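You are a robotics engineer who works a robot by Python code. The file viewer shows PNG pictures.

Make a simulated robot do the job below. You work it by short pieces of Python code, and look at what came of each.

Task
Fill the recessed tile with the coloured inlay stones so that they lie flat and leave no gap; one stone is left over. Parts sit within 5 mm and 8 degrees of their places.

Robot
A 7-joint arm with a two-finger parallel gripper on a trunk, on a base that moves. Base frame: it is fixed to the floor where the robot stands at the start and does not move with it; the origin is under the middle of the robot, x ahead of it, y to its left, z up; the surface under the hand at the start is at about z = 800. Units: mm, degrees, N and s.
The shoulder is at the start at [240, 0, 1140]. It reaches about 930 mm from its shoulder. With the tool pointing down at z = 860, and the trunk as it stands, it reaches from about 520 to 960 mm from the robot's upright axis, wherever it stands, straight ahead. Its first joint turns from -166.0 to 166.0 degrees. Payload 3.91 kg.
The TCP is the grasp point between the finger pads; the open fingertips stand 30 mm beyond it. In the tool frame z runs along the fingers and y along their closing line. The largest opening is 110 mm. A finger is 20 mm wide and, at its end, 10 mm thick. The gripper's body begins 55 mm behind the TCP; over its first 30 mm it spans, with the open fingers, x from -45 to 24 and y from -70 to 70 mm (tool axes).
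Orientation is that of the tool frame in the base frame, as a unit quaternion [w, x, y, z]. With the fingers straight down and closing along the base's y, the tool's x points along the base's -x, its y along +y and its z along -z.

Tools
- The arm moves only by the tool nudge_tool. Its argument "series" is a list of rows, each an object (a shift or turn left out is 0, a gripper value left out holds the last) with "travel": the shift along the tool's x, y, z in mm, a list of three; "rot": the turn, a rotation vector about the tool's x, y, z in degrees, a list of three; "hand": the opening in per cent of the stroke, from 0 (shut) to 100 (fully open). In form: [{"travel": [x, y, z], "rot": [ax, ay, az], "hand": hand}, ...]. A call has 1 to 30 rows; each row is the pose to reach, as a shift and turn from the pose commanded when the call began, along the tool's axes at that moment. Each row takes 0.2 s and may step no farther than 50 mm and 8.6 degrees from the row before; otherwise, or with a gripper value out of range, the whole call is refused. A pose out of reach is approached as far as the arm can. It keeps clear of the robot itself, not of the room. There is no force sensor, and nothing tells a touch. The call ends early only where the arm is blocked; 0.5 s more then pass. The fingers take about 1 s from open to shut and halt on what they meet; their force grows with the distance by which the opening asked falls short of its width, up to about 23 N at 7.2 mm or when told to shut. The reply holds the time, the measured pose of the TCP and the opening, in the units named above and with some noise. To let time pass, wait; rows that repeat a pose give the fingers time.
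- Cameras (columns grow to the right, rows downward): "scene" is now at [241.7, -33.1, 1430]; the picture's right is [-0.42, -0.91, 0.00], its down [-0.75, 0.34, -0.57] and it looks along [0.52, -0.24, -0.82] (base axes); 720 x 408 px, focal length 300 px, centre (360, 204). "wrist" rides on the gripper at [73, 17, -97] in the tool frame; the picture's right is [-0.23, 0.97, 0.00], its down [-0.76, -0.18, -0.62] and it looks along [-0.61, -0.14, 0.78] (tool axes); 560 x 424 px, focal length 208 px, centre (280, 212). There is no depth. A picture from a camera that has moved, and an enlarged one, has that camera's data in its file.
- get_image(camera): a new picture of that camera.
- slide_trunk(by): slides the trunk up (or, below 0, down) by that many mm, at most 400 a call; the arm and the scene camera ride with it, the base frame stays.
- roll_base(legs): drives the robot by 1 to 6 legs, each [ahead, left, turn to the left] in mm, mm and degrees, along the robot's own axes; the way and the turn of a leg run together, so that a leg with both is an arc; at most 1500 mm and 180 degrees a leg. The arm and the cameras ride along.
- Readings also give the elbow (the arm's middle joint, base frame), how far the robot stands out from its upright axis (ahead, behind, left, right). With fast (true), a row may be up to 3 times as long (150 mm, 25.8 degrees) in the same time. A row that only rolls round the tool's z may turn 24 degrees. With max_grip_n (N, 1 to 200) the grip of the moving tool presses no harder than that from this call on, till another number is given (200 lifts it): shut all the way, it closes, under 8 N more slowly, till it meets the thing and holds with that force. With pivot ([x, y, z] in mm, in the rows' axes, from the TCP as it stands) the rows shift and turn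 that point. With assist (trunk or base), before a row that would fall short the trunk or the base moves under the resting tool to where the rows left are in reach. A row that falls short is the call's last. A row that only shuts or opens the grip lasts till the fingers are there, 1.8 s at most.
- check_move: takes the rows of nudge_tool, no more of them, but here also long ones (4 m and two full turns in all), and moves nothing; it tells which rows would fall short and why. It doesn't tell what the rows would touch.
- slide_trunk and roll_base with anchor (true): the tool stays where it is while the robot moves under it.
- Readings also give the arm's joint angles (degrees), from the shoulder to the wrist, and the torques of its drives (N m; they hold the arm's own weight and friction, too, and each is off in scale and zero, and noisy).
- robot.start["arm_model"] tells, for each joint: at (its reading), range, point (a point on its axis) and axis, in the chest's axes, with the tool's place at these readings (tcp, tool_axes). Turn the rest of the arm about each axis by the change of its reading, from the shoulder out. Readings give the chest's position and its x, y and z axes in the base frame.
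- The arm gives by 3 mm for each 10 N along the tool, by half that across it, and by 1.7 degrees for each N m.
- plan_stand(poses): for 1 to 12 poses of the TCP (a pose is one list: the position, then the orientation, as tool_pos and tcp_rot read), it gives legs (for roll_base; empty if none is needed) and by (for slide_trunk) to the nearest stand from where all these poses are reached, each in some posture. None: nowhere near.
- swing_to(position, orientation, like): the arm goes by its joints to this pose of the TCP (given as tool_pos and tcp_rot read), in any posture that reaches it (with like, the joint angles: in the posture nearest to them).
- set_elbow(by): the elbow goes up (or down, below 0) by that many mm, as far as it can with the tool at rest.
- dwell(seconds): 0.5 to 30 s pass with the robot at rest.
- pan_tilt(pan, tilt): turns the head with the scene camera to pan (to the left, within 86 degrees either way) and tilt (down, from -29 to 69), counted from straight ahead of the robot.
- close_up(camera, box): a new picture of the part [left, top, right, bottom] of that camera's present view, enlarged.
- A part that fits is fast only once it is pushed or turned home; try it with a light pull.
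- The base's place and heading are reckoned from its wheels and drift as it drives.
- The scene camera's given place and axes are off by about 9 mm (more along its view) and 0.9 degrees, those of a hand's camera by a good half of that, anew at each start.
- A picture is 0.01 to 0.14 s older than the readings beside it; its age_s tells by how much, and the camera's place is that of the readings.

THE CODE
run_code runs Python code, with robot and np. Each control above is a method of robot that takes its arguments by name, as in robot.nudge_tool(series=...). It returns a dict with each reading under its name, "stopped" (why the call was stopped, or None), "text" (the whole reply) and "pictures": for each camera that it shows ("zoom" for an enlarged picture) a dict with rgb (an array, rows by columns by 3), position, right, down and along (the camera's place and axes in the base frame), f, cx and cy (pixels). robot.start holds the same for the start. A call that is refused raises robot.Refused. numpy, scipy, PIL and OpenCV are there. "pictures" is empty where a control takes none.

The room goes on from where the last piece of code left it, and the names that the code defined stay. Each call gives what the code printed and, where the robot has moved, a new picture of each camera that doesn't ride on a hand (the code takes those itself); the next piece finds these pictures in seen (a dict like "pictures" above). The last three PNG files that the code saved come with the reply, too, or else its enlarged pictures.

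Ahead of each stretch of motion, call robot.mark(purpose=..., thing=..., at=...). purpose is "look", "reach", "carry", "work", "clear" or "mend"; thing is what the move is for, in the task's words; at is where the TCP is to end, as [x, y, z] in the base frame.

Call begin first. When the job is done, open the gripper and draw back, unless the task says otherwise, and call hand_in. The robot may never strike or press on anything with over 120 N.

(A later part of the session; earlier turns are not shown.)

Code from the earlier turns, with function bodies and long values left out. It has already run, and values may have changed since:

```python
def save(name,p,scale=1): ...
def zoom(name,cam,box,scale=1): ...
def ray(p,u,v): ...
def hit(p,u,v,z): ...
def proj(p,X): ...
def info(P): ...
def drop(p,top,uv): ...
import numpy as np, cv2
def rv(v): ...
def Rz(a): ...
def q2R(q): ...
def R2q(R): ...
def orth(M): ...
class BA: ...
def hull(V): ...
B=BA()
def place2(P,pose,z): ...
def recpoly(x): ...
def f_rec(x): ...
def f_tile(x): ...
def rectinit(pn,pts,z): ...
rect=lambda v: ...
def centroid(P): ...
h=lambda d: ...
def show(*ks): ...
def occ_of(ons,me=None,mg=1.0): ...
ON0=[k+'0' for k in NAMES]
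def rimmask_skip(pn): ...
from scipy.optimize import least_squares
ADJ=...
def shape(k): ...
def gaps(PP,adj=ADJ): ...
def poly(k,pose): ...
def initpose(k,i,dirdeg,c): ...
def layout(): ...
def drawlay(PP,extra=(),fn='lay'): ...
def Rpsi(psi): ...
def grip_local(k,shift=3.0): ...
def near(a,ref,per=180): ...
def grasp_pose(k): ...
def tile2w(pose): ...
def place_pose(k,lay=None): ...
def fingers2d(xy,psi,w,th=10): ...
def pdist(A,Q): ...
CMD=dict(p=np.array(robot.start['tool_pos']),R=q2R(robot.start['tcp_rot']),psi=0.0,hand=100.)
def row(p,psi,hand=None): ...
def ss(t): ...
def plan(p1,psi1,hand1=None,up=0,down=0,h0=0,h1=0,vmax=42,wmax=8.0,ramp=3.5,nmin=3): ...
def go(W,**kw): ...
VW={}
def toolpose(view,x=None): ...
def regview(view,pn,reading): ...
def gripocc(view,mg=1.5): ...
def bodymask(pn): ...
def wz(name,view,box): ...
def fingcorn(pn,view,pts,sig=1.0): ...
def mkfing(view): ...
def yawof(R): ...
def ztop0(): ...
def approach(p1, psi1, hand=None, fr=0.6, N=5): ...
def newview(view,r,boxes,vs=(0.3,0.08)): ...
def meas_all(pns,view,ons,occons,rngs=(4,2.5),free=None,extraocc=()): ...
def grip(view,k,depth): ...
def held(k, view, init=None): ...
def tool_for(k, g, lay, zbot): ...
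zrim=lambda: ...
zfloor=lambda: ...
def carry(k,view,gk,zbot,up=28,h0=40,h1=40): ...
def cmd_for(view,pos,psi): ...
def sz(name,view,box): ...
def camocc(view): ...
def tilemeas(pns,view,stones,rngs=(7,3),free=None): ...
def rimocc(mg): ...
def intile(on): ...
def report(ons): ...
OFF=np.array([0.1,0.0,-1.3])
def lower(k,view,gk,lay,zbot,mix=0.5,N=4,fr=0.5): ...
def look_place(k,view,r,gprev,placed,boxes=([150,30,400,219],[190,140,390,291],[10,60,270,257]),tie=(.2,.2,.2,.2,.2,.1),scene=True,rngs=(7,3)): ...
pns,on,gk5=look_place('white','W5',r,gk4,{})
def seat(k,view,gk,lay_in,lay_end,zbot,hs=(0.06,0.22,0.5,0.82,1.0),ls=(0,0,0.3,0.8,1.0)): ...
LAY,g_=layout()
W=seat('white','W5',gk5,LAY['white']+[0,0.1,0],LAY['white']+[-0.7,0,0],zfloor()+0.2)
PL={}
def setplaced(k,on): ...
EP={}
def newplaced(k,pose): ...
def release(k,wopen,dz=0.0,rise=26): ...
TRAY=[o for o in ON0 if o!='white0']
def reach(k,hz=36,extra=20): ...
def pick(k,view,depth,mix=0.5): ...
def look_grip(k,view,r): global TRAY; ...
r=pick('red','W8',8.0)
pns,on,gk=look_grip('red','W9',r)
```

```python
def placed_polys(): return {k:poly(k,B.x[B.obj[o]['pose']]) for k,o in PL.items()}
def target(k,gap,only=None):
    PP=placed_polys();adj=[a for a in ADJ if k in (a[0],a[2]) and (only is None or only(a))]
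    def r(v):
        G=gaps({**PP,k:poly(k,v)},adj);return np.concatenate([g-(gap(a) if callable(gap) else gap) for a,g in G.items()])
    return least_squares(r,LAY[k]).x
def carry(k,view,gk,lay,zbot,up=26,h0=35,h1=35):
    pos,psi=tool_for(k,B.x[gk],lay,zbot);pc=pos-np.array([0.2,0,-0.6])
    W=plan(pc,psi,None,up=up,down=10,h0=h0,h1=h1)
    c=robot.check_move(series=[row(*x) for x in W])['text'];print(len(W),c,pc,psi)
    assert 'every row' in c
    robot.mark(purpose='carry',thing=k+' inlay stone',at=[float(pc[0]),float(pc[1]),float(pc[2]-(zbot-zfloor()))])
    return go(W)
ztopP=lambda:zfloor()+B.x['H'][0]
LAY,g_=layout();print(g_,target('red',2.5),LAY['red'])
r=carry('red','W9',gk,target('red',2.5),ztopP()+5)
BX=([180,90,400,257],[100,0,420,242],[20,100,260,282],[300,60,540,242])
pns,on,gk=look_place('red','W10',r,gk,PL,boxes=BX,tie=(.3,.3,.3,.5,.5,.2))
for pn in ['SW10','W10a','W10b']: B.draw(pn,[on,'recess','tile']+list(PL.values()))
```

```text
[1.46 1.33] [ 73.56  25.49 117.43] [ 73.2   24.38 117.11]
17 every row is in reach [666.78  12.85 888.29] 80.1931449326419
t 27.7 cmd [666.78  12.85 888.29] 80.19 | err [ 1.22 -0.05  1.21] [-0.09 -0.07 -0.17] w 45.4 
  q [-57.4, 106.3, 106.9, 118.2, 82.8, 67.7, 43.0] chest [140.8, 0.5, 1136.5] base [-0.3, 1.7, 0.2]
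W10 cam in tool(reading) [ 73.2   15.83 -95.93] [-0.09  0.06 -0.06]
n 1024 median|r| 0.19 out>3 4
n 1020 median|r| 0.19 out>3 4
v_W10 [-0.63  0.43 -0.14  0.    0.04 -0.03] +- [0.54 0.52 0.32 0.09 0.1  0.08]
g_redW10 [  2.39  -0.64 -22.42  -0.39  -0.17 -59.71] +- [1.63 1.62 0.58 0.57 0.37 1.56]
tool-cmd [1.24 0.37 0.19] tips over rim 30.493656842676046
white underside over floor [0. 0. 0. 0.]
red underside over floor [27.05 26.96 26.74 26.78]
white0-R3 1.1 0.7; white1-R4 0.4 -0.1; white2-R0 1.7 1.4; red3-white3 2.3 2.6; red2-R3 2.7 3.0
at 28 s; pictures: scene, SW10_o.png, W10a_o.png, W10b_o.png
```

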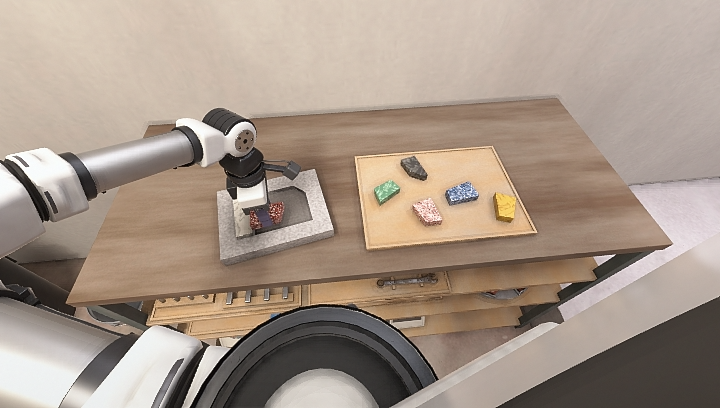

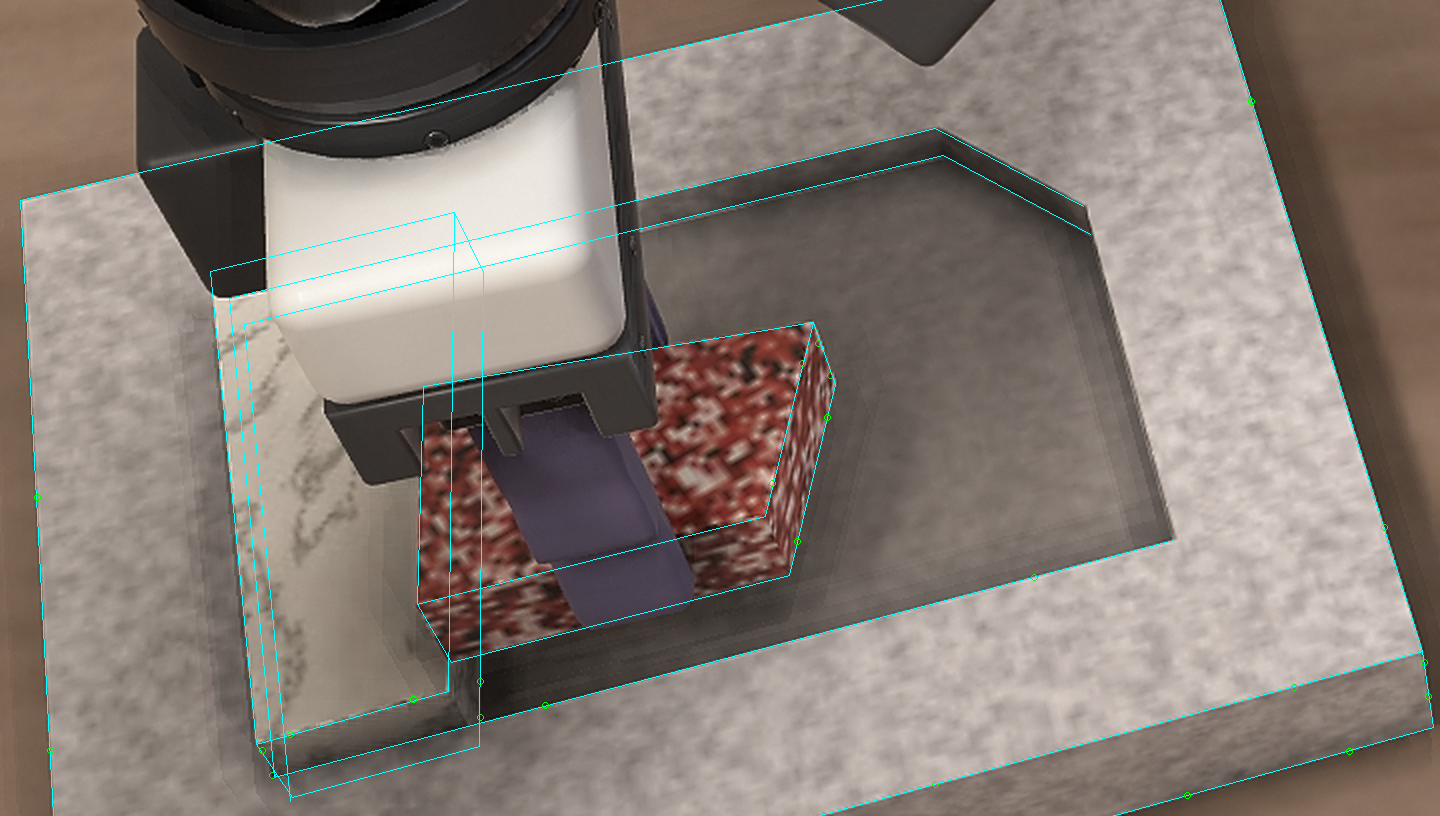

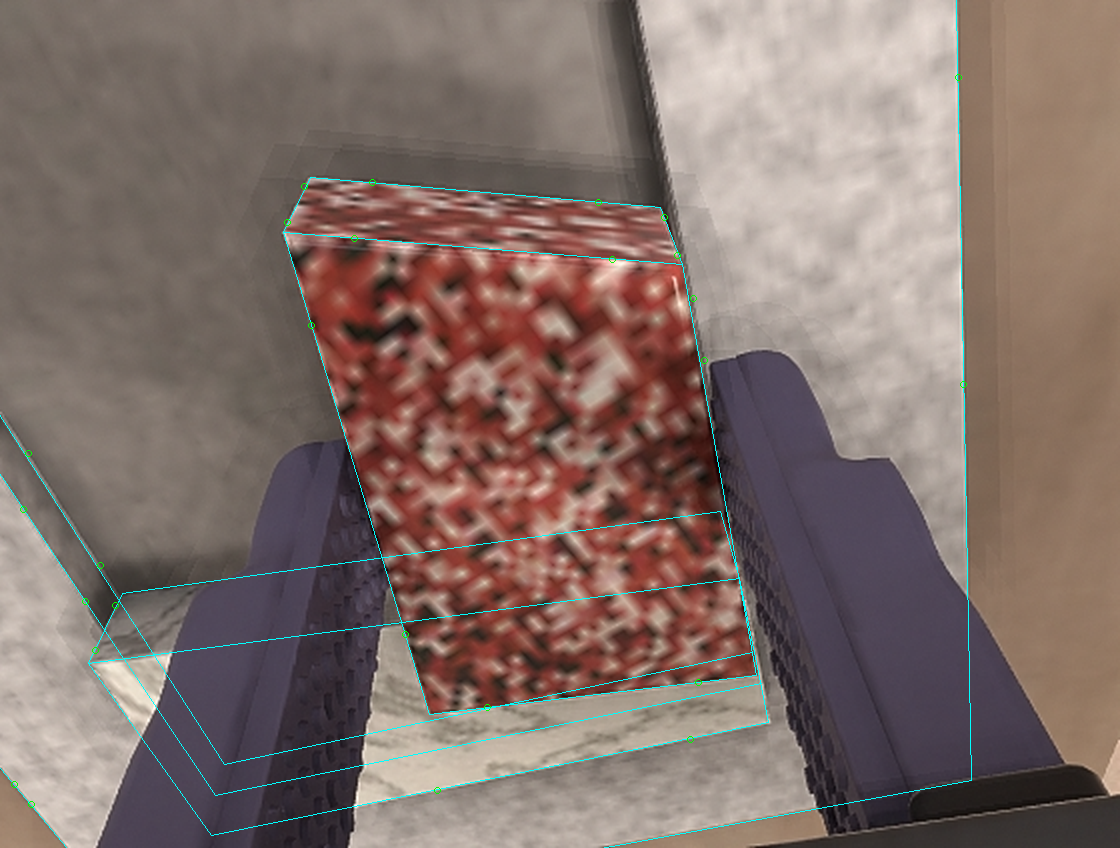

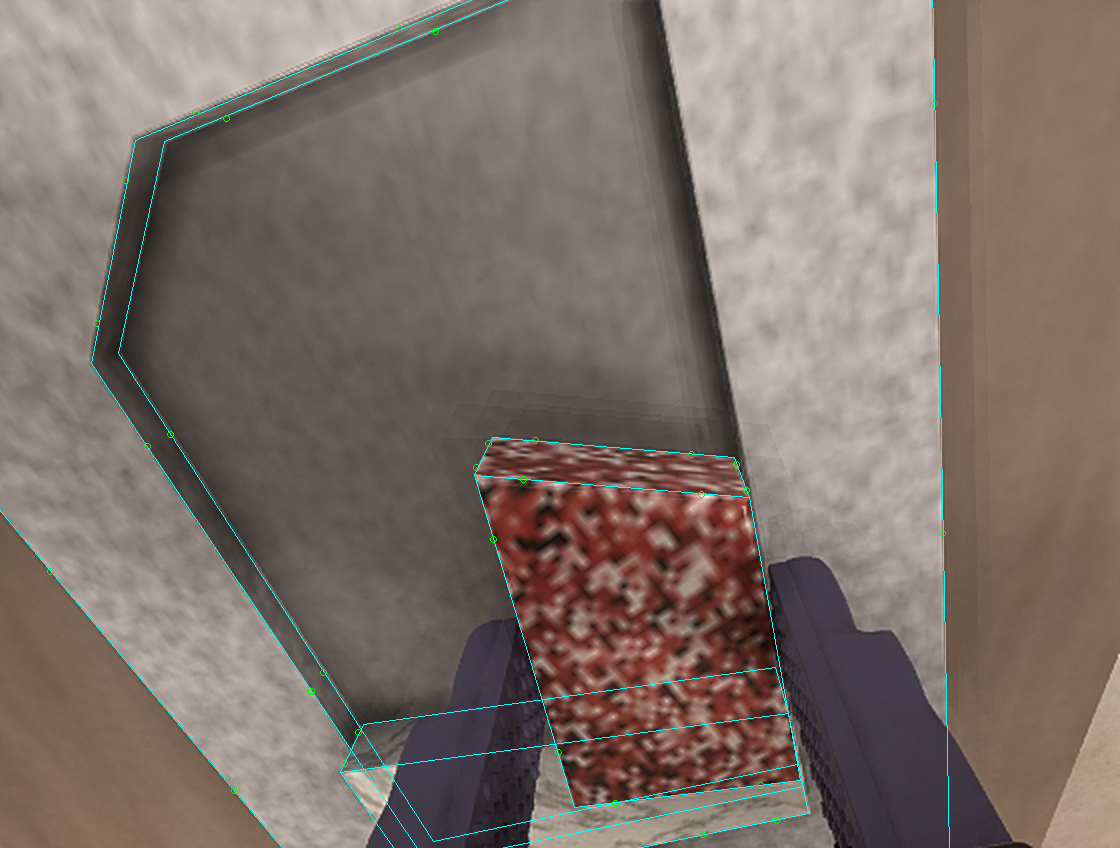

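```python
HS=(0.10,0.35,0.66,0.86,0.96,1.0);LS=(0,0,0,0.35,0.8,1.0)
r=go(seat('red','W10',gk,target('red',2.4),target('red',0.7),zfloor()+0.6,HS,LS))
pns,on,gk=look_place('red','W11',r,gk,PL,boxes=BX,tie=(.3,.3,.3,.5,.5,.2))
for pn in ['SW11','W11a']: B.draw(pn,[on,'recess','tile']+list(PL.values()))
```

```text
in [ -0.42   0.12 -26.3 ] 0.28 end [ -1.88   2.22 -26.3 ]
t 29.2 cmd [664.91  15.07 862.  ] 80.47 | err [1.79 0.03 1.4 ] [-0.07  0.09  0.03] w 45.4 
  q [-56.7, 104.3, 110.0, 117.9, 86.1, 65.9, 41.6] chest [140.7, 0.5, 1136.7] base [-0.3, 1.7, 0.2]
W11 cam in tool(reading) [ 73.18  17.92 -95.57] [ 0.19 -0.01  0.06]
n 1112 median|r| 0.19 out>3 10
n 1108 median|r| 0.18 out>3 4
v_W11 [ 0.04 -0.51  0.06 -0.04  0.09 -0.04] +- [0.48 0.47 0.31 0.09 0.1  0.08]
g_redW11 [  2.41  -0.74 -22.24  -0.37  -0.92 -59.7 ] +- [1.43 1.43 0.56 0.6  0.41 1.39]
tool-cmd [ 0.92 -0.33  0.33] tips over rim 4.311984697024627
white underside over floor [0. 0. 0. 0.]
red underside over floor [1.44 0.39 0.3  1.17]
white0-R3 0.8 0.5; white1-R4 0.4 -0.2; white2-R0 1.9 1.5; red3-white3 1.2 1.2; red2-R3 0.8 0.7
at 29 s; pictures: scene, SW11_o.png, W11a_o.png
```

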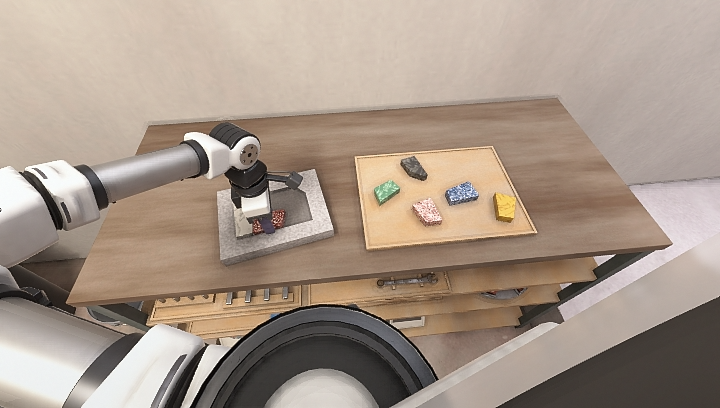

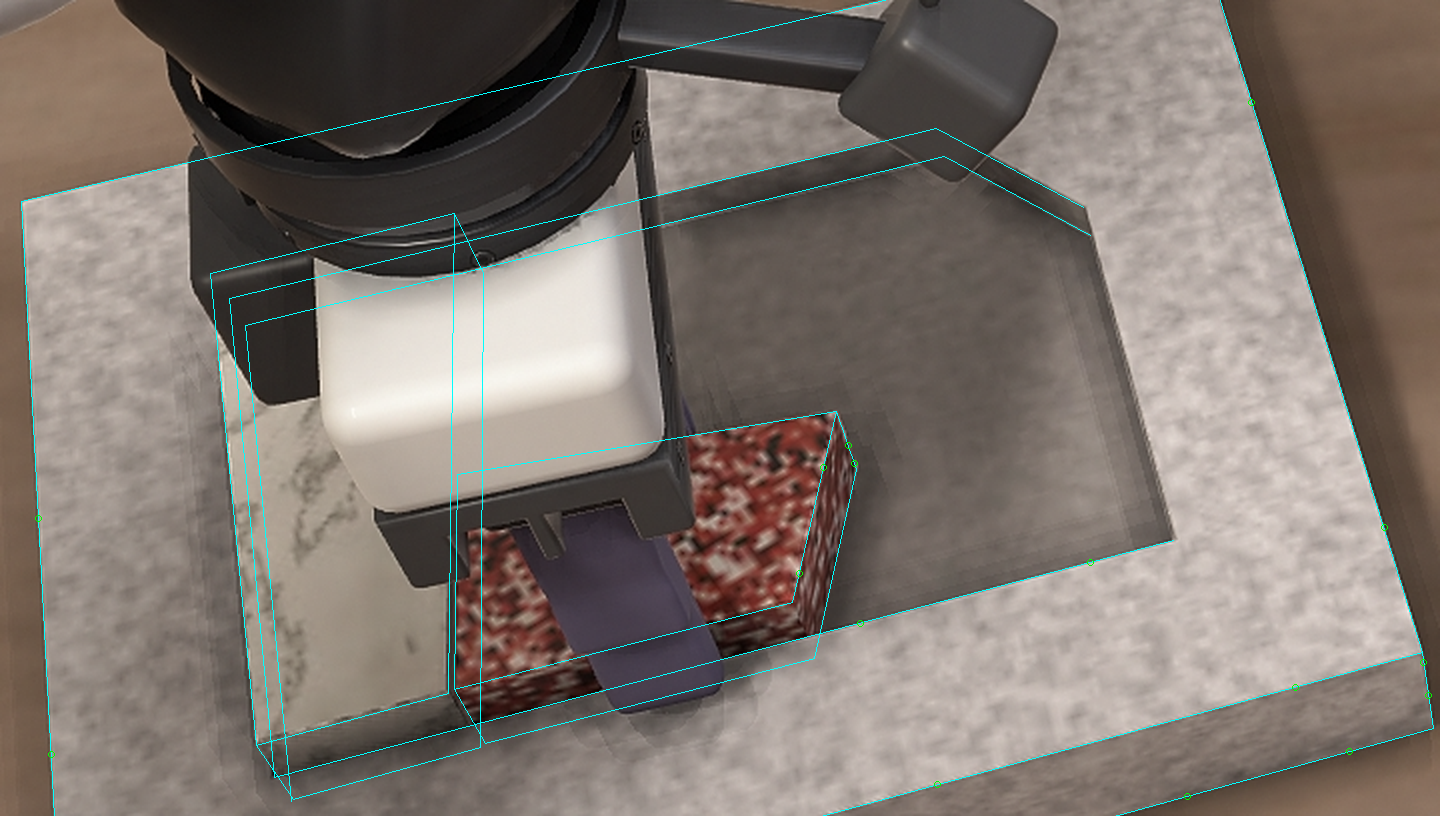

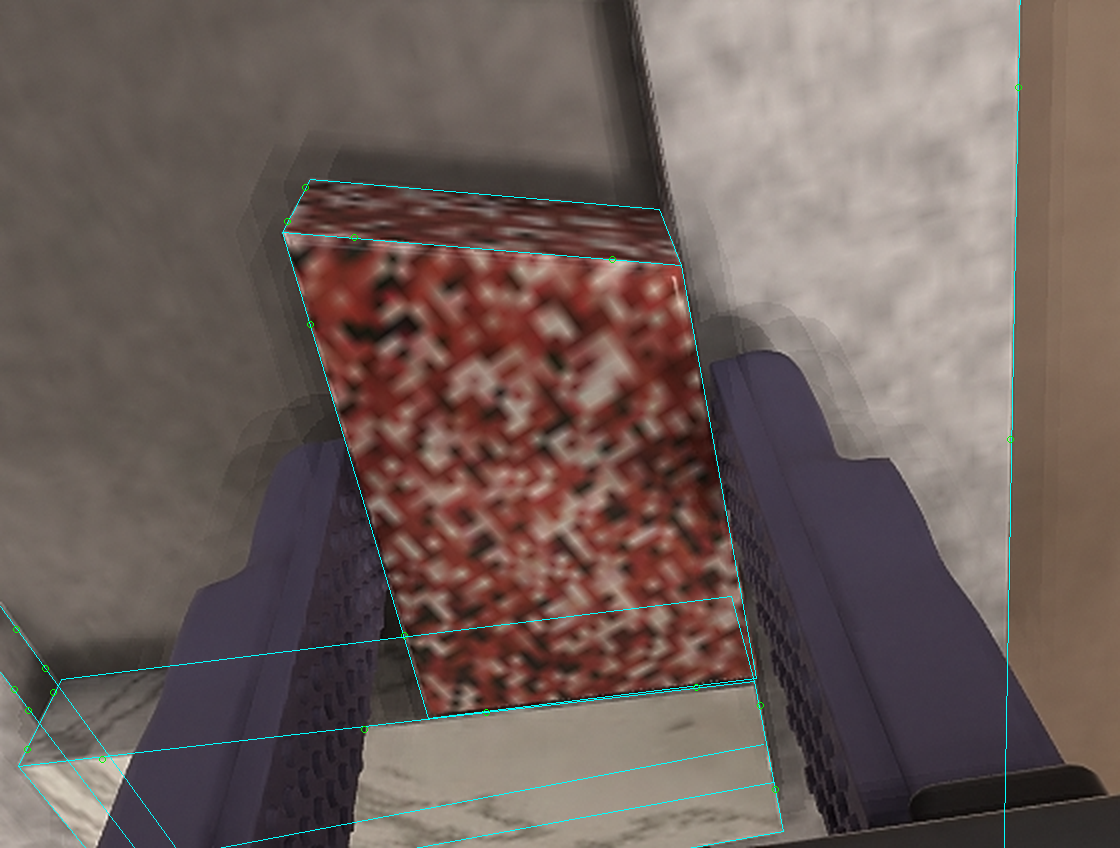

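```python
setplaced('red',on)
r=release('red',58)
def look_after(view,r,boxes=None):
    pns=newview(view,r,list(boxes or BX),vs=(.8,.12));sz('S'+view,'S'+view,[215,175,335,243])
    tilemeas(pns+['S'+view],view,list(PL.values()));report(PL);return pns
look_after('W12',r);B.draw('W12a',list(PL.values())+['recess'])
assert max(abs(B.x[B.obj[PL['red']]['pose']]-LAY['red']))<2.5
r=reach('green')
def look_hover(view,r):
    pns=newview(view,r,[[190,90,400,249],[30,60,270,242],[280,60,520,242]],vs=(.8,.12))
    meas_all(pns,view,TRAY,TRAY,rngs=(8,3));show('v_'+view);print(toolpose(view)[1]-CMD['p']);B.draw(view+'a',TRAY);return pns
look_hover('W13',r);B.draw('W13',TRAY+list(PL.values())+['tile'])
```

```text
t 30.7 cmd [664.91  15.07 888.  ] 80.47 | err [0.99 0.03 0.6 ] [0.   0.   0.03] w 58.4 
  q [-57.8, 106.3, 107.1, 118.6, 83.1, 67.4, 42.5] chest [140.6, 0.6, 1136.6] base [-0.3, 1.7, 0.2]
W12 cam in tool(reading) [ 74.37  17.88 -95.9 ] [ 0.14  0.01 -0.01]
n 1212 median|r| 0.2 out>3 9
n 1206 median|r| 0.19 out>3 4
white underside over floor [0. 0. 0. 0.]
red underside over floor [0. 0. 0. 0.]
white0-R3 0.8 0.4; white1-R4 0.4 -0.3; white2-R0 1.9 1.4; red3-white3 1.3 1.4; red2-R3 0.6 0.6
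12 every row is in reach
t 33.5 cmd [ 641.07 -277.69  896.25] 101.75 | err [ 2.13  1.09 -0.35] [0.07 0.09 0.02] w 58.4 
  q [-15.2, 105.2, 107.3, 105.8, 79.3, 69.7, -8.1] chest [140.8, 0.5, 1136.6] base [-0.3, 1.7, 0.2]
W13 cam in tool(reading) [ 73.64  18.56 -95.59] [ 0.07  0.04 -0.01]
n 1256 median|r| 0.2 out>3 6
n 1246 median|r| 0.2 out>3 4
v_W13 [ 0.16 -0.49  0.4   0.01 -0.05  0.09] +- [0.44 0.45 0.47 0.11 0.11 0.1 ]
[ 0.72 -0.04 -1.06]
at 33 s; pictures: scene, W12a_o.png, W13a_o.png, W13_o.png
```

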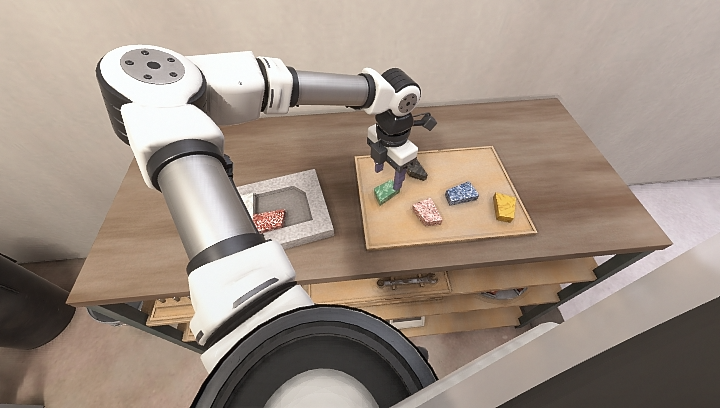

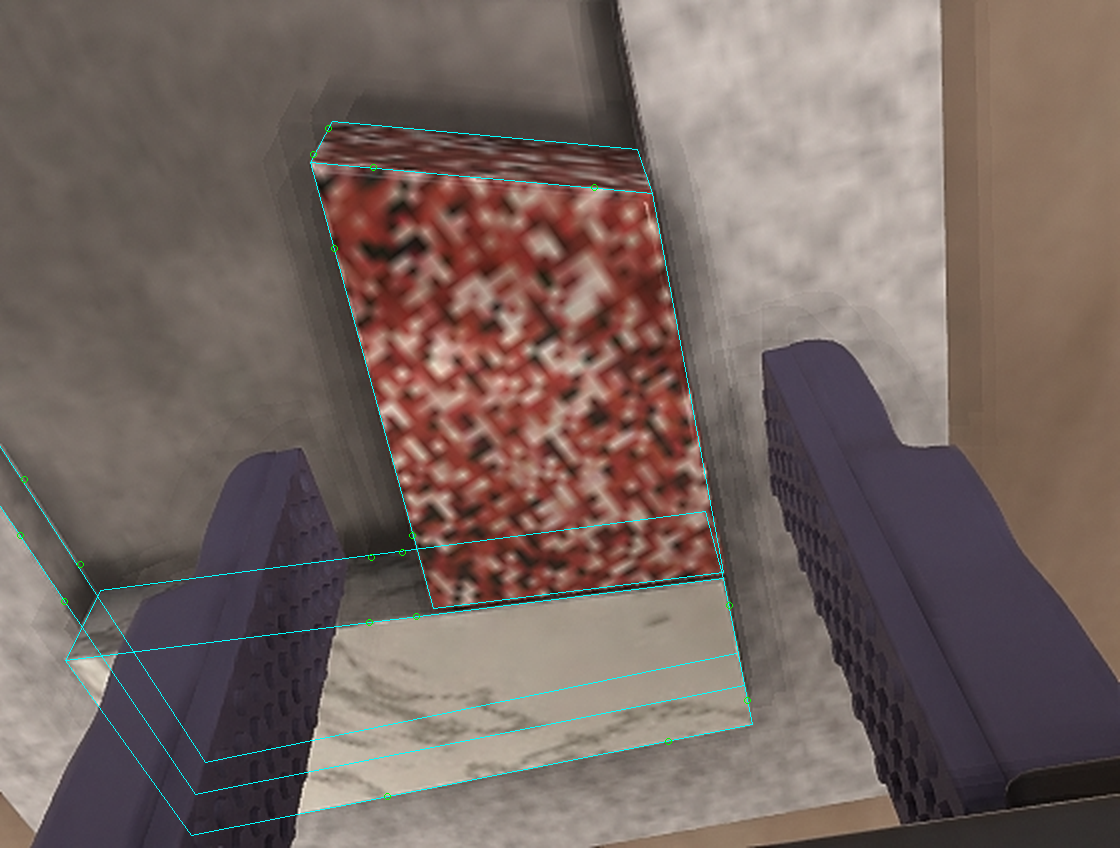

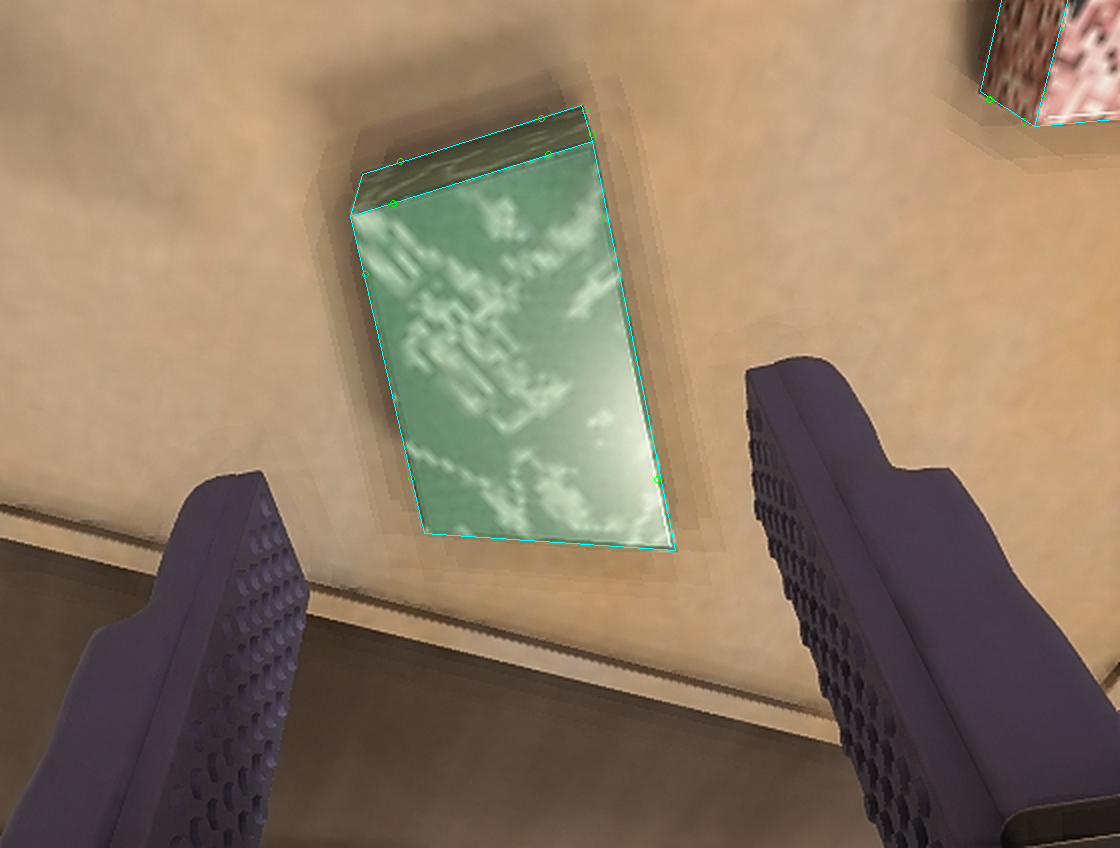

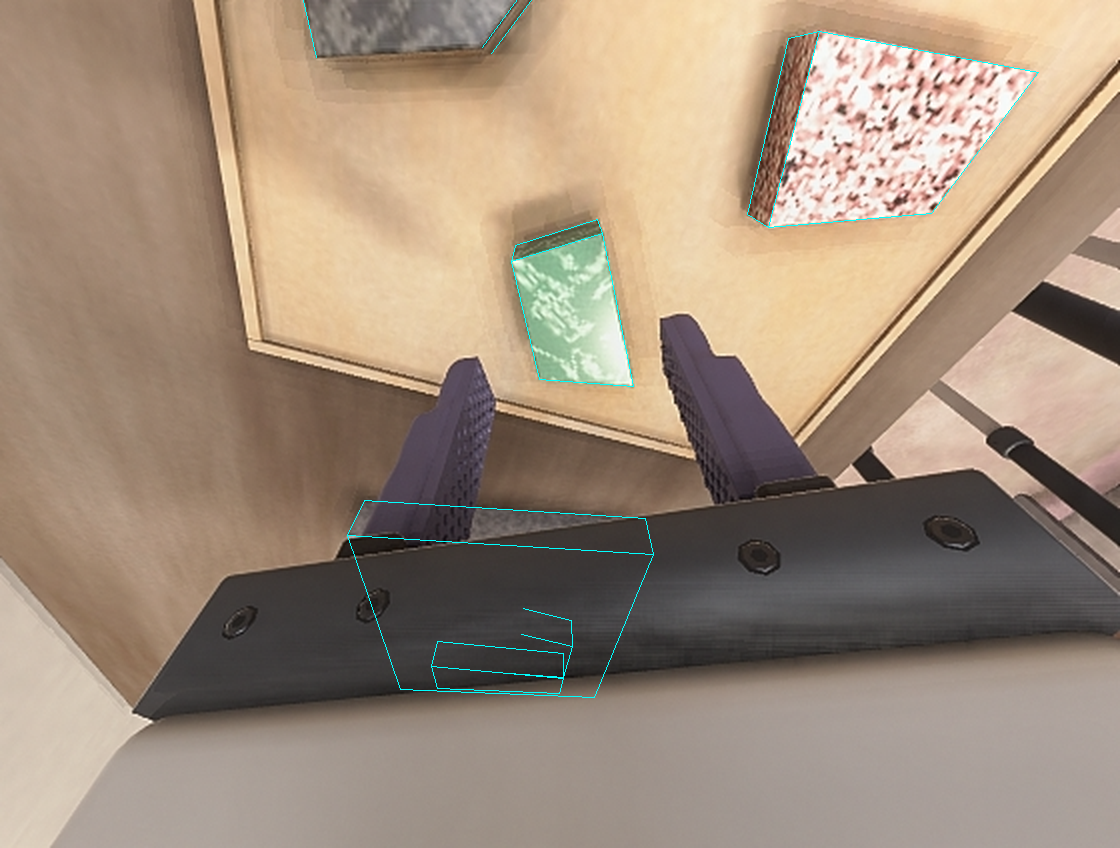

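```python
r=pick('green','W13',8.5)
pns,on,gk=look_grip('green','W14',r)
assert abs(r['width']-grasp_pose('green')[2]-1)<2.5 and B.x[gk][2]+30>5.5
LAY,g_=layout()
TG=target('green',1.9);print(g_,TG,gaps({**placed_polys(),'green':poly('green',TG)}))
r=carry('green','W14',gk,TG,ztopP()+3.5)
pns,on,gk=look_place('green','W15',r,gk,PL,boxes=BX,tie=(.3,.3,.3,.5,.5,.2))
for pn in ['SW15','W15a','W15b']: B.draw(pn,[on,'recess','tile']+list(PL.values()))
```

```text
shift [ -0.44  -0.   -44.67] -0.1531683698138977
t 35.6 cmd [ 640.63 -277.69  851.58] 101.6 | err [1.07 0.09 1.62] [0.07 0.09 0.1 ] w 38.4 
  q [-13.7, 101.6, 111.4, 104.8, 83.5, 66.7, -9.3] chest [140.7, 0.5, 1136.6] base [-0.3, 1.7, 0.2]
expected width 38.7
W14 cam in tool(reading) [ 74.68  17.04 -94.79] [ 0.13  0.03 -0.08]
n 1282 median|r| 0.2 out>3 7
n 1282 median|r| 0.2 out>3 4
g_greenW14 [   3.7     1.05  -22.08    0.01    0.12 -101.72] +- [1.94 1.92 0.71 0.9  0.5  1.89]
v_W14 [-0.05  0.33  0.46  0.02 -0.   -0.02] +- [0.53 0.46 0.69 0.11 0.11 0.12]
depth 7.9389320422998 tool-cmd [ 1.21 -0.85  0.21]
[1.48 1.21] [137.18  19.72  75.53] {('white', 0, 'R', 3): array([0.78, 0.4 ]), ('white', 1, 'R', 4): array([ 0.4 , -0.27]), ('white', 2, 'R', 0): array([1.9 , 1.42]), ('red', 3, 'white', 3): array([1.27, 1.37]), ('red', 2, 'R', 3): array([0.59, 0.54]), ('green', 2, 'R', 3): array([1.8 , 1.85]), ('green', 1, 'R', 2): array([1.88, 1.5 ]), ('red', 1, 'green', 3): array([1.72, 1.64])}
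11 every row is in reach [655.28 -50.93 886.  ] 80.29724957116929
t 38.2 cmd [655.28 -50.93 886.  ] 80.3 | err [1.02 0.63 1.7 ] [-0.16  0.01  0.14] w 38.4 
  q [-49.3, 106.6, 107.4, 119.9, 83.4, 67.0, 32.9] chest [140.8, 0.5, 1136.6] base [-0.3, 1.7, 0.2]
W15 cam in tool(reading) [ 73.69  17.42 -95.1 ] [ 0.02 -0.11  0.11]
n 1398 median|r| 0.21 out>3 8
n 1384 median|r| 0.2 out>3 4
v_W15 [-0.49  0.31 -0.76 -0.07  0.08  0.01] +- [0.42 0.4  0.32 0.1  0.1  0.08]
g_greenW15 [   3.56    1.15  -21.62   -0.03    0.44 -101.8 ] +- [1.63 1.62 0.6  0.63 0.4  1.6 ]
tool-cmd [-0.08  0.77 -0.62] tips over rim 27.325590569849282
white underside over floor [0. 0. 0. 0.]
red underside over floor [0. 0. 0. 0.]
green underside over floor [24.25 24.75 24.79 24.14]
white0-R3 0.8 0.5; white1-R4 0.4 -0.2; white2-R0 1.8 1.4; red3-white3 1.2 1.4; red2-R3 0.6 0.7; green2-R3 1.0 1.3; green1-R2 2.1 1.9; red1-green3 1.7 1.6
at 38 s; pictures: scene, SW15_o.png, W15a_o.png, W15b_o.png
```

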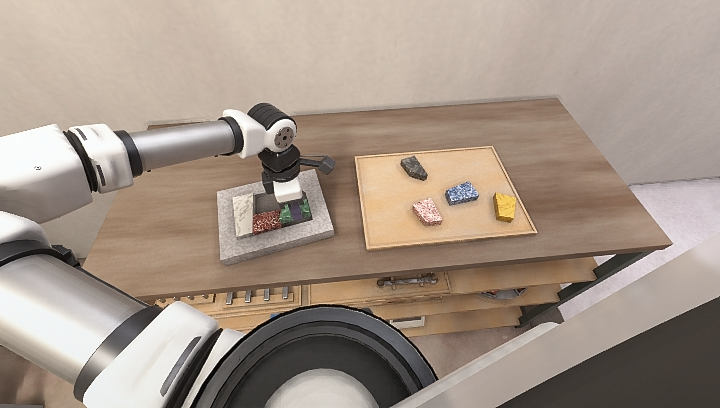

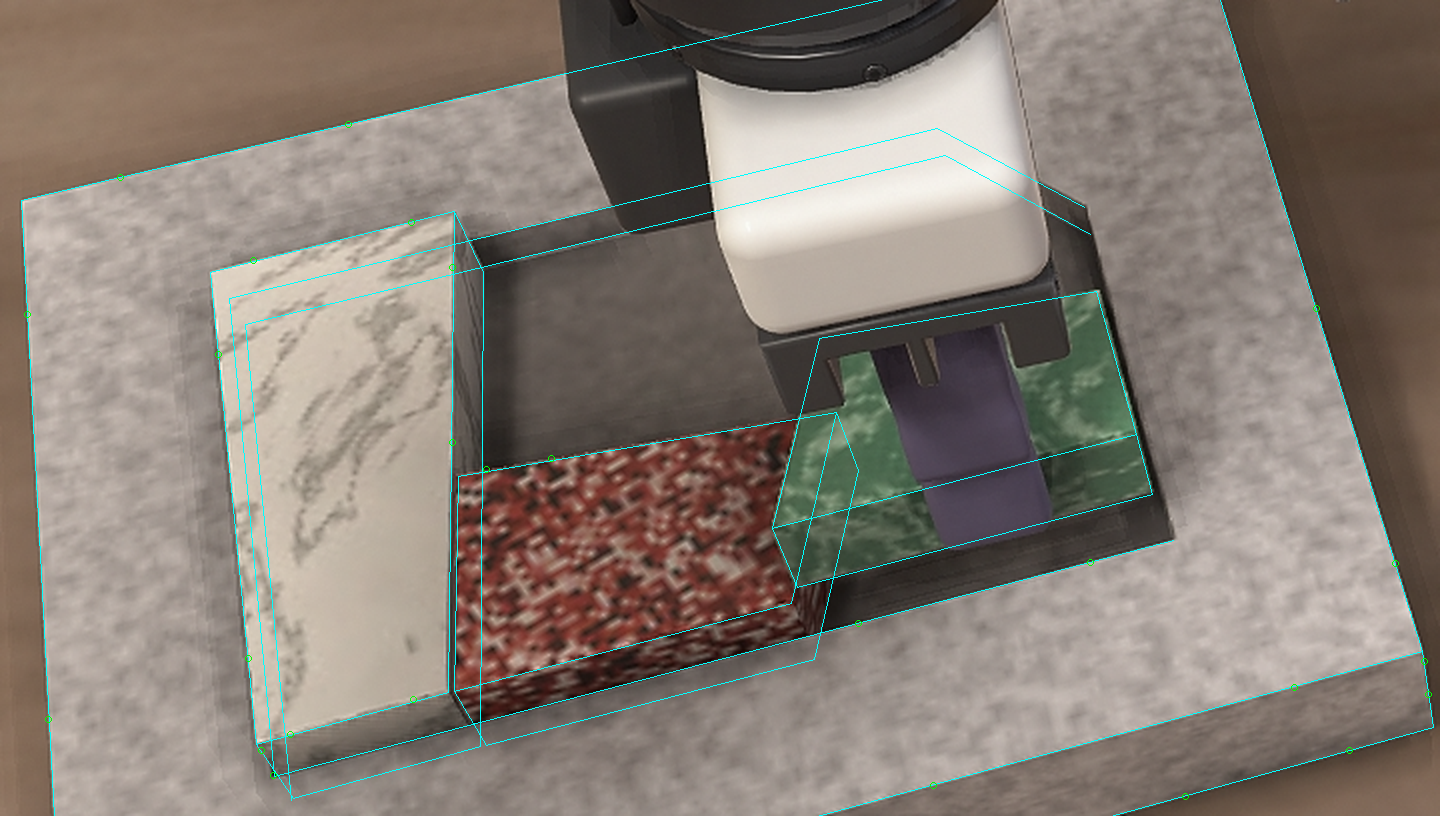

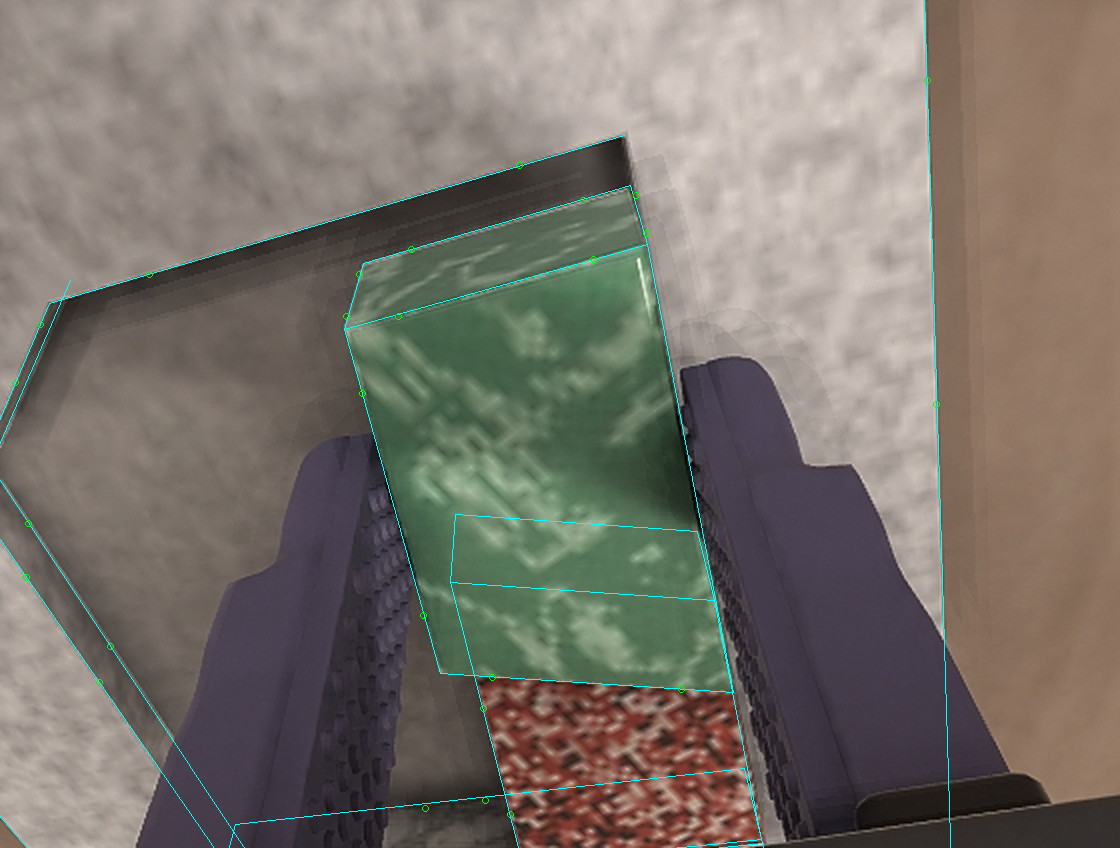

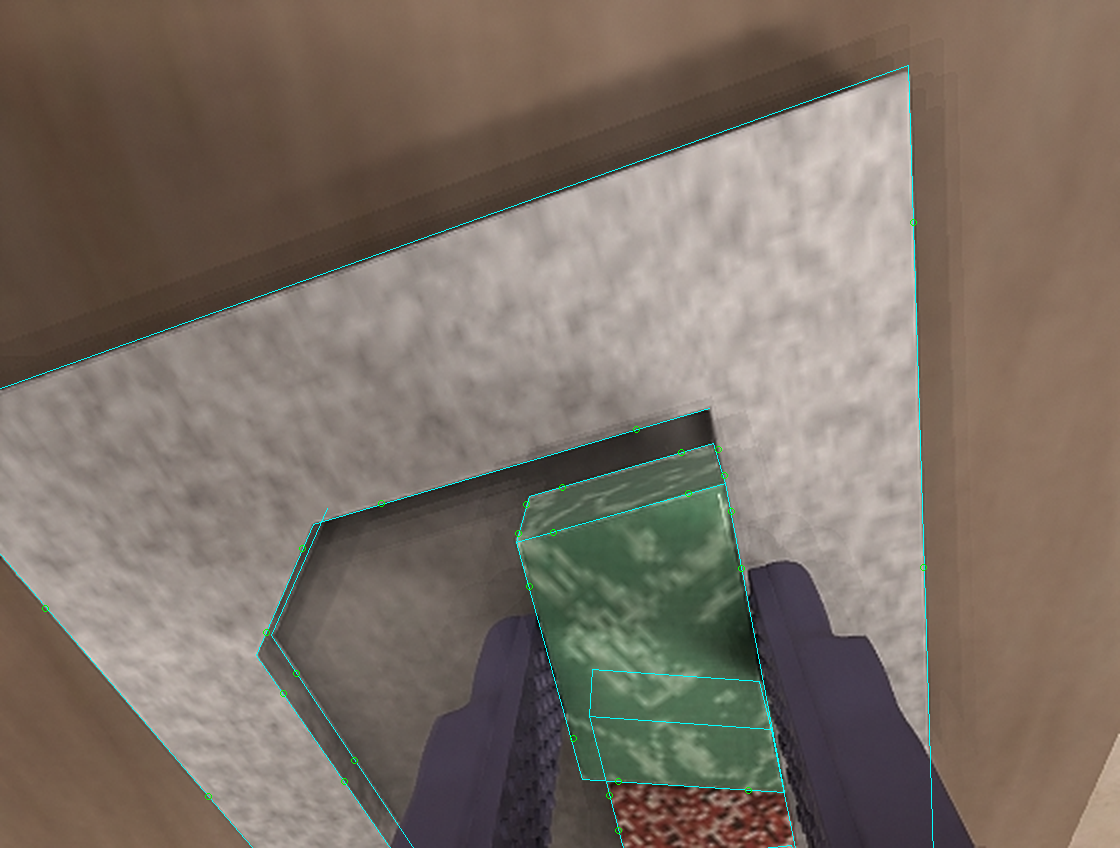

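```python
DESC=np.array([0.95,-0.4,0.2])
def seat(k,view,gk,lay_in,lay_end,zbot,hs=HS,ls=LS,mi=0.5,me=0.8):
    Rt,tt=toolpose(view);off=tt-VW[view]['cmd']['p'];e=(yawof(Rt)-CMD['psi']+180)%360-180
    p1,s1=tool_for(k,B.x[gk],lay_in,zbot);p2,s2=tool_for(k,B.x[gk],lay_end,zbot);p1=p1-(off*(1-mi)+DESC*mi);p2=p2-(off*(1-me)+DESC*me)
    s1=near(s1-e*.5,CMD['psi'],360);s2=near(s2-e*.5,CMD['psi'],360);z0=CMD['p'][2]
    print('in',p1-CMD['p'],round(s1-CMD['psi'],2),'end',p2-CMD['p'],round(s2-CMD['psi'],2))
    return [(np.r_[p1[:2]+(p2-p1)[:2]*l,z0+(p2[2]-z0)*h_],s1+(s2-s1)*l,CMD['hand']) for h_,l in zip(hs,ls)]
TE=target('green',lambda a:{2:0.7,1:1.5}[a[1]],only=lambda a:a[2]=='R')
r=go(seat('green','W15',gk,target('green',1.8),TE,zfloor()+0.6))
pns,on,gk=look_place('green','W16',r,gk,PL,boxes=BX,tie=(.3,.3,.3,.5,.5,.2))
for pn in ['SW16','W16a']: B.draw(pn,[on,'recess','tile']+list(PL.values()))
```

```text
in [  0.     0.14 -24.28] 0.14 end [ -1.4    0.4  -24.53] 0.13
t 39.6 cmd [653.88 -50.52 861.47] 80.42 | err [0.42 1.22 2.93] [-0.01 -0.16  0.01] w 38.4 
  q [-48.3, 104.7, 110.2, 119.5, 86.5, 65.4, 31.8] chest [140.5, 0.5, 1136.7] base [-0.3, 1.7, 0.2]
W16 cam in tool(reading) [ 73.58  16.43 -95.26] [-0.15  0.04 -0.09]
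n 1496 median|r| 0.21 out>3 9
n 1484 median|r| 0.19 out>3 4
v_W16 [ 0.28 -0.49 -0.71 -0.03  0.04 -0.06] +- [0.39 0.37 0.3  0.1  0.1  0.08]
g_greenW16 [   3.58    1.09  -21.64    0.13    0.29 -101.81] +- [1.43 1.43 0.56 0.57 0.41 1.41]
tool-cmd [0.64 0.41 0.65] tips over rim 4.023605600690189
white underside over floor [0. 0. 0. 0.]
red underside over floor [0. 0. 0. 0.]
green underside over floor [0.92 1.22 1.35 0.98]
white0-R3 0.9 0.5; white1-R4 0.4 -0.2; white2-R0 1.8 1.4; red3-white3 1.1 1.5; red2-R3 0.7 0.9; green2-R3 0.5 0.7; green1-R2 2.3 2.0; red1-green3 1.8 1.8
at 40 s; pictures: scene, SW16_o.png, W16a_o.png
```

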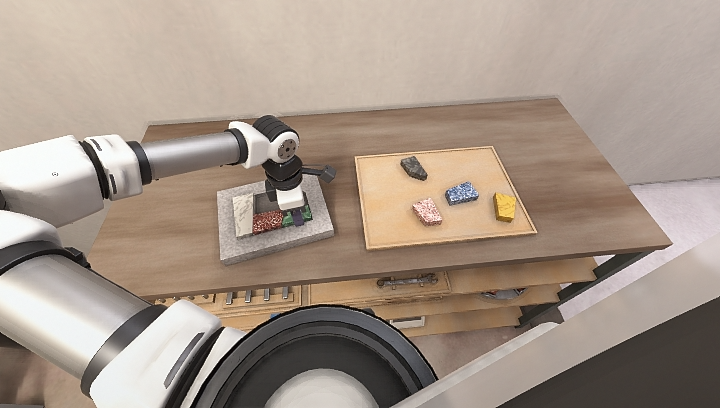

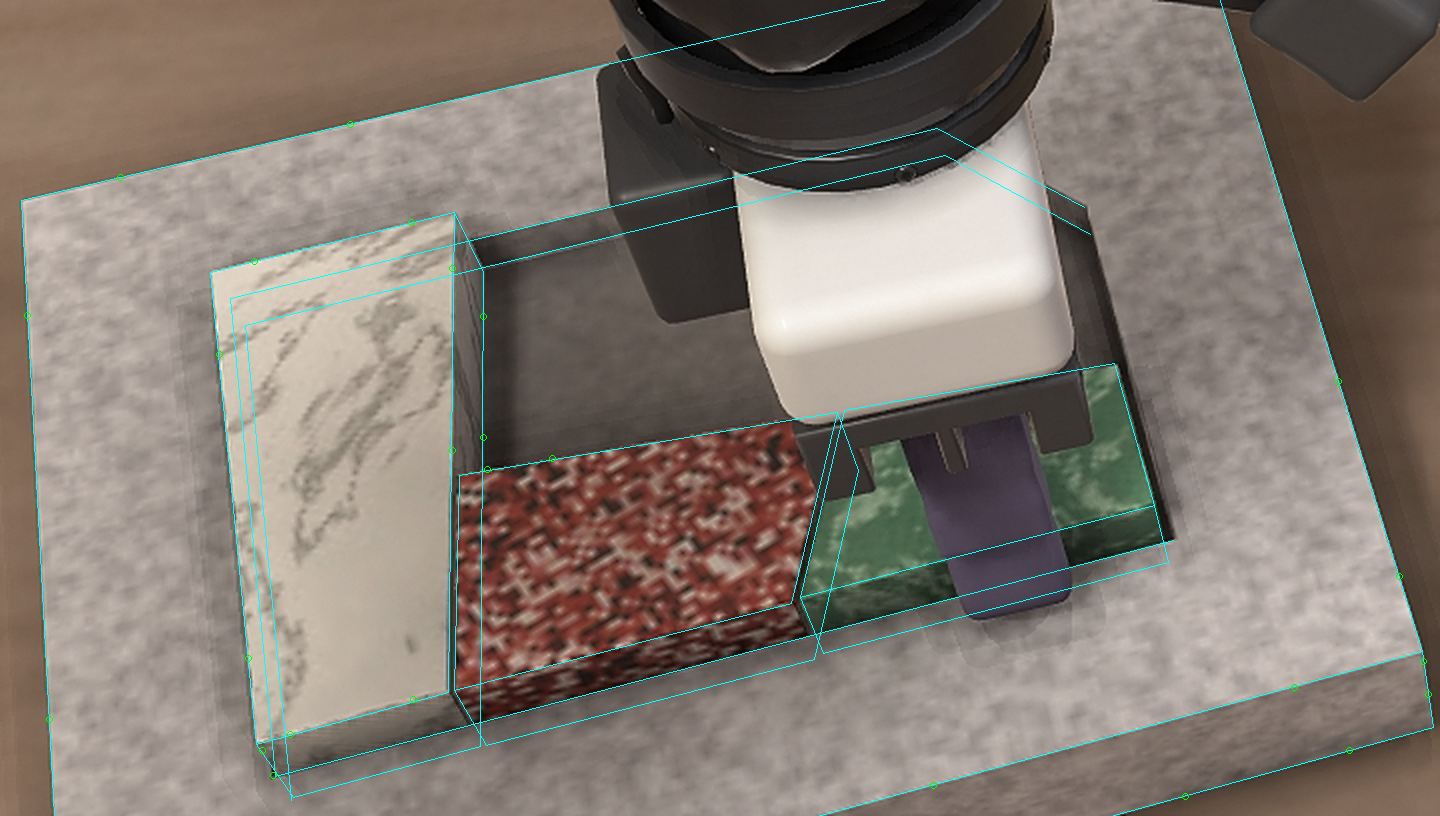

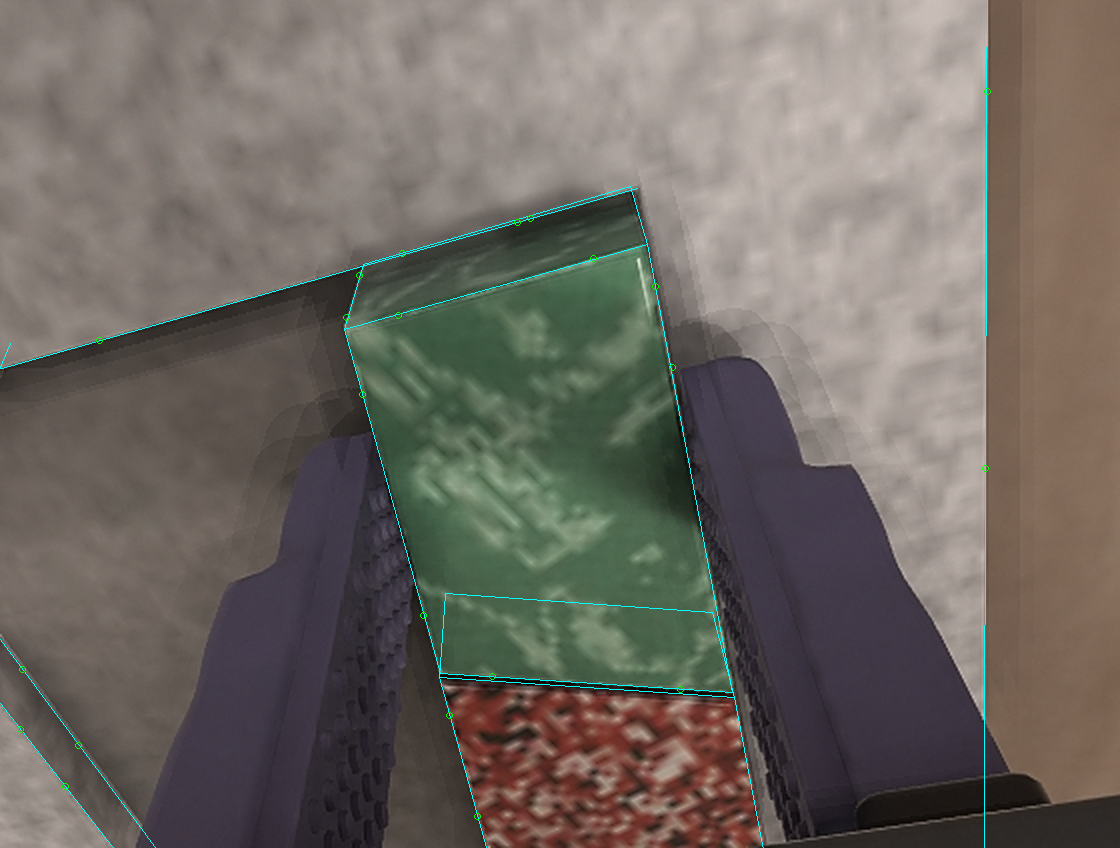

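```python
def release(k,wopen,dz=0.0,rise=26):
    p=CMD['p'].copy();ps=CMD['psi'];hd=wopen/1.1;Z=np.array([0,0,1.]);q=p-Z*dz
    robot.mark(purpose='clear',thing=k+' inlay stone',at=[float(v) for v in p+Z*rise])
    return go(([(q,ps,CMD['hand'])] if dz else [])+[(q,ps,hd)]+[(q+Z*(rise+dz)*t,ps,hd) for t in (0.15,0.55,1.0)])
setplaced('green',on)
r=release('green',58,dz=0.8)
look_after('W17',r);B.draw('W17a',list(PL.values())+['recess'])
assert max(abs(B.x[B.obj[PL['green']]['pose']]-LAY['green']))<2.5
r=reach('black')
look_hover('W18',r)
```

```text
t 41.4 cmd [653.88 -50.52 887.47] 80.42 | err [ 0.72 -0.18 -0.17] [-0.09 -0.07 -0.08] w 58.1 
  q [-49.4, 106.7, 107.3, 120.2, 83.5, 66.9, 32.6] chest [140.7, 0.5, 1136.5] base [-0.3, 1.7, 0.2]
W17 cam in tool(reading) [ 74.07  17.7  -96.13] [-0.09 -0.12 -0.  ]
n 1606 median|r| 0.2 out>3 9
n 1578 median|r| 0.2 out>3 4
white underside over floor [0. 0. 0. 0.]
red underside over floor [0. 0. 0. 0.]
green underside over floor [0. 0. 0. 0.]
white0-R3 0.9 0.5; white1-R4 0.4 -0.2; white2-R0 1.8 1.3; red3-white3 1.1 1.5; red2-R3 0.7 0.9; green2-R3 0.7 0.9; green1-R2 2.6 2.2; red1-green3 1.4 1.6
15 every row is in reach
t 44.8 cmd [ 677.32 -378.2   896.18] -0.81 | err [0.98 0.7  0.72] [-0.   -0.11  0.12] w 58.1 
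  q [-0.4, 96.8, 102.6, 84.7, 82.1, 78.2, 98.0] chest [140.7, 0.5, 1136.6] base [-0.3, 1.7, 0.2]
W18 cam in tool(reading) [ 73.31  16.62 -95.45] [ 0.01 -0.04  0.08]
n 1614 median|r| 0.2 out>3 4
n 1614 median|r| 0.2 out>3 4
v_W18 [-0.33 -0.26  0.23 -0.    0.05  0.  ] +- [0.49 0.5  0.47 0.11 0.11 0.11]
[ 0.63  0.01 -0.29]
at 45 s; pictures: scene, W17a_o.png, W18a_o.png
```

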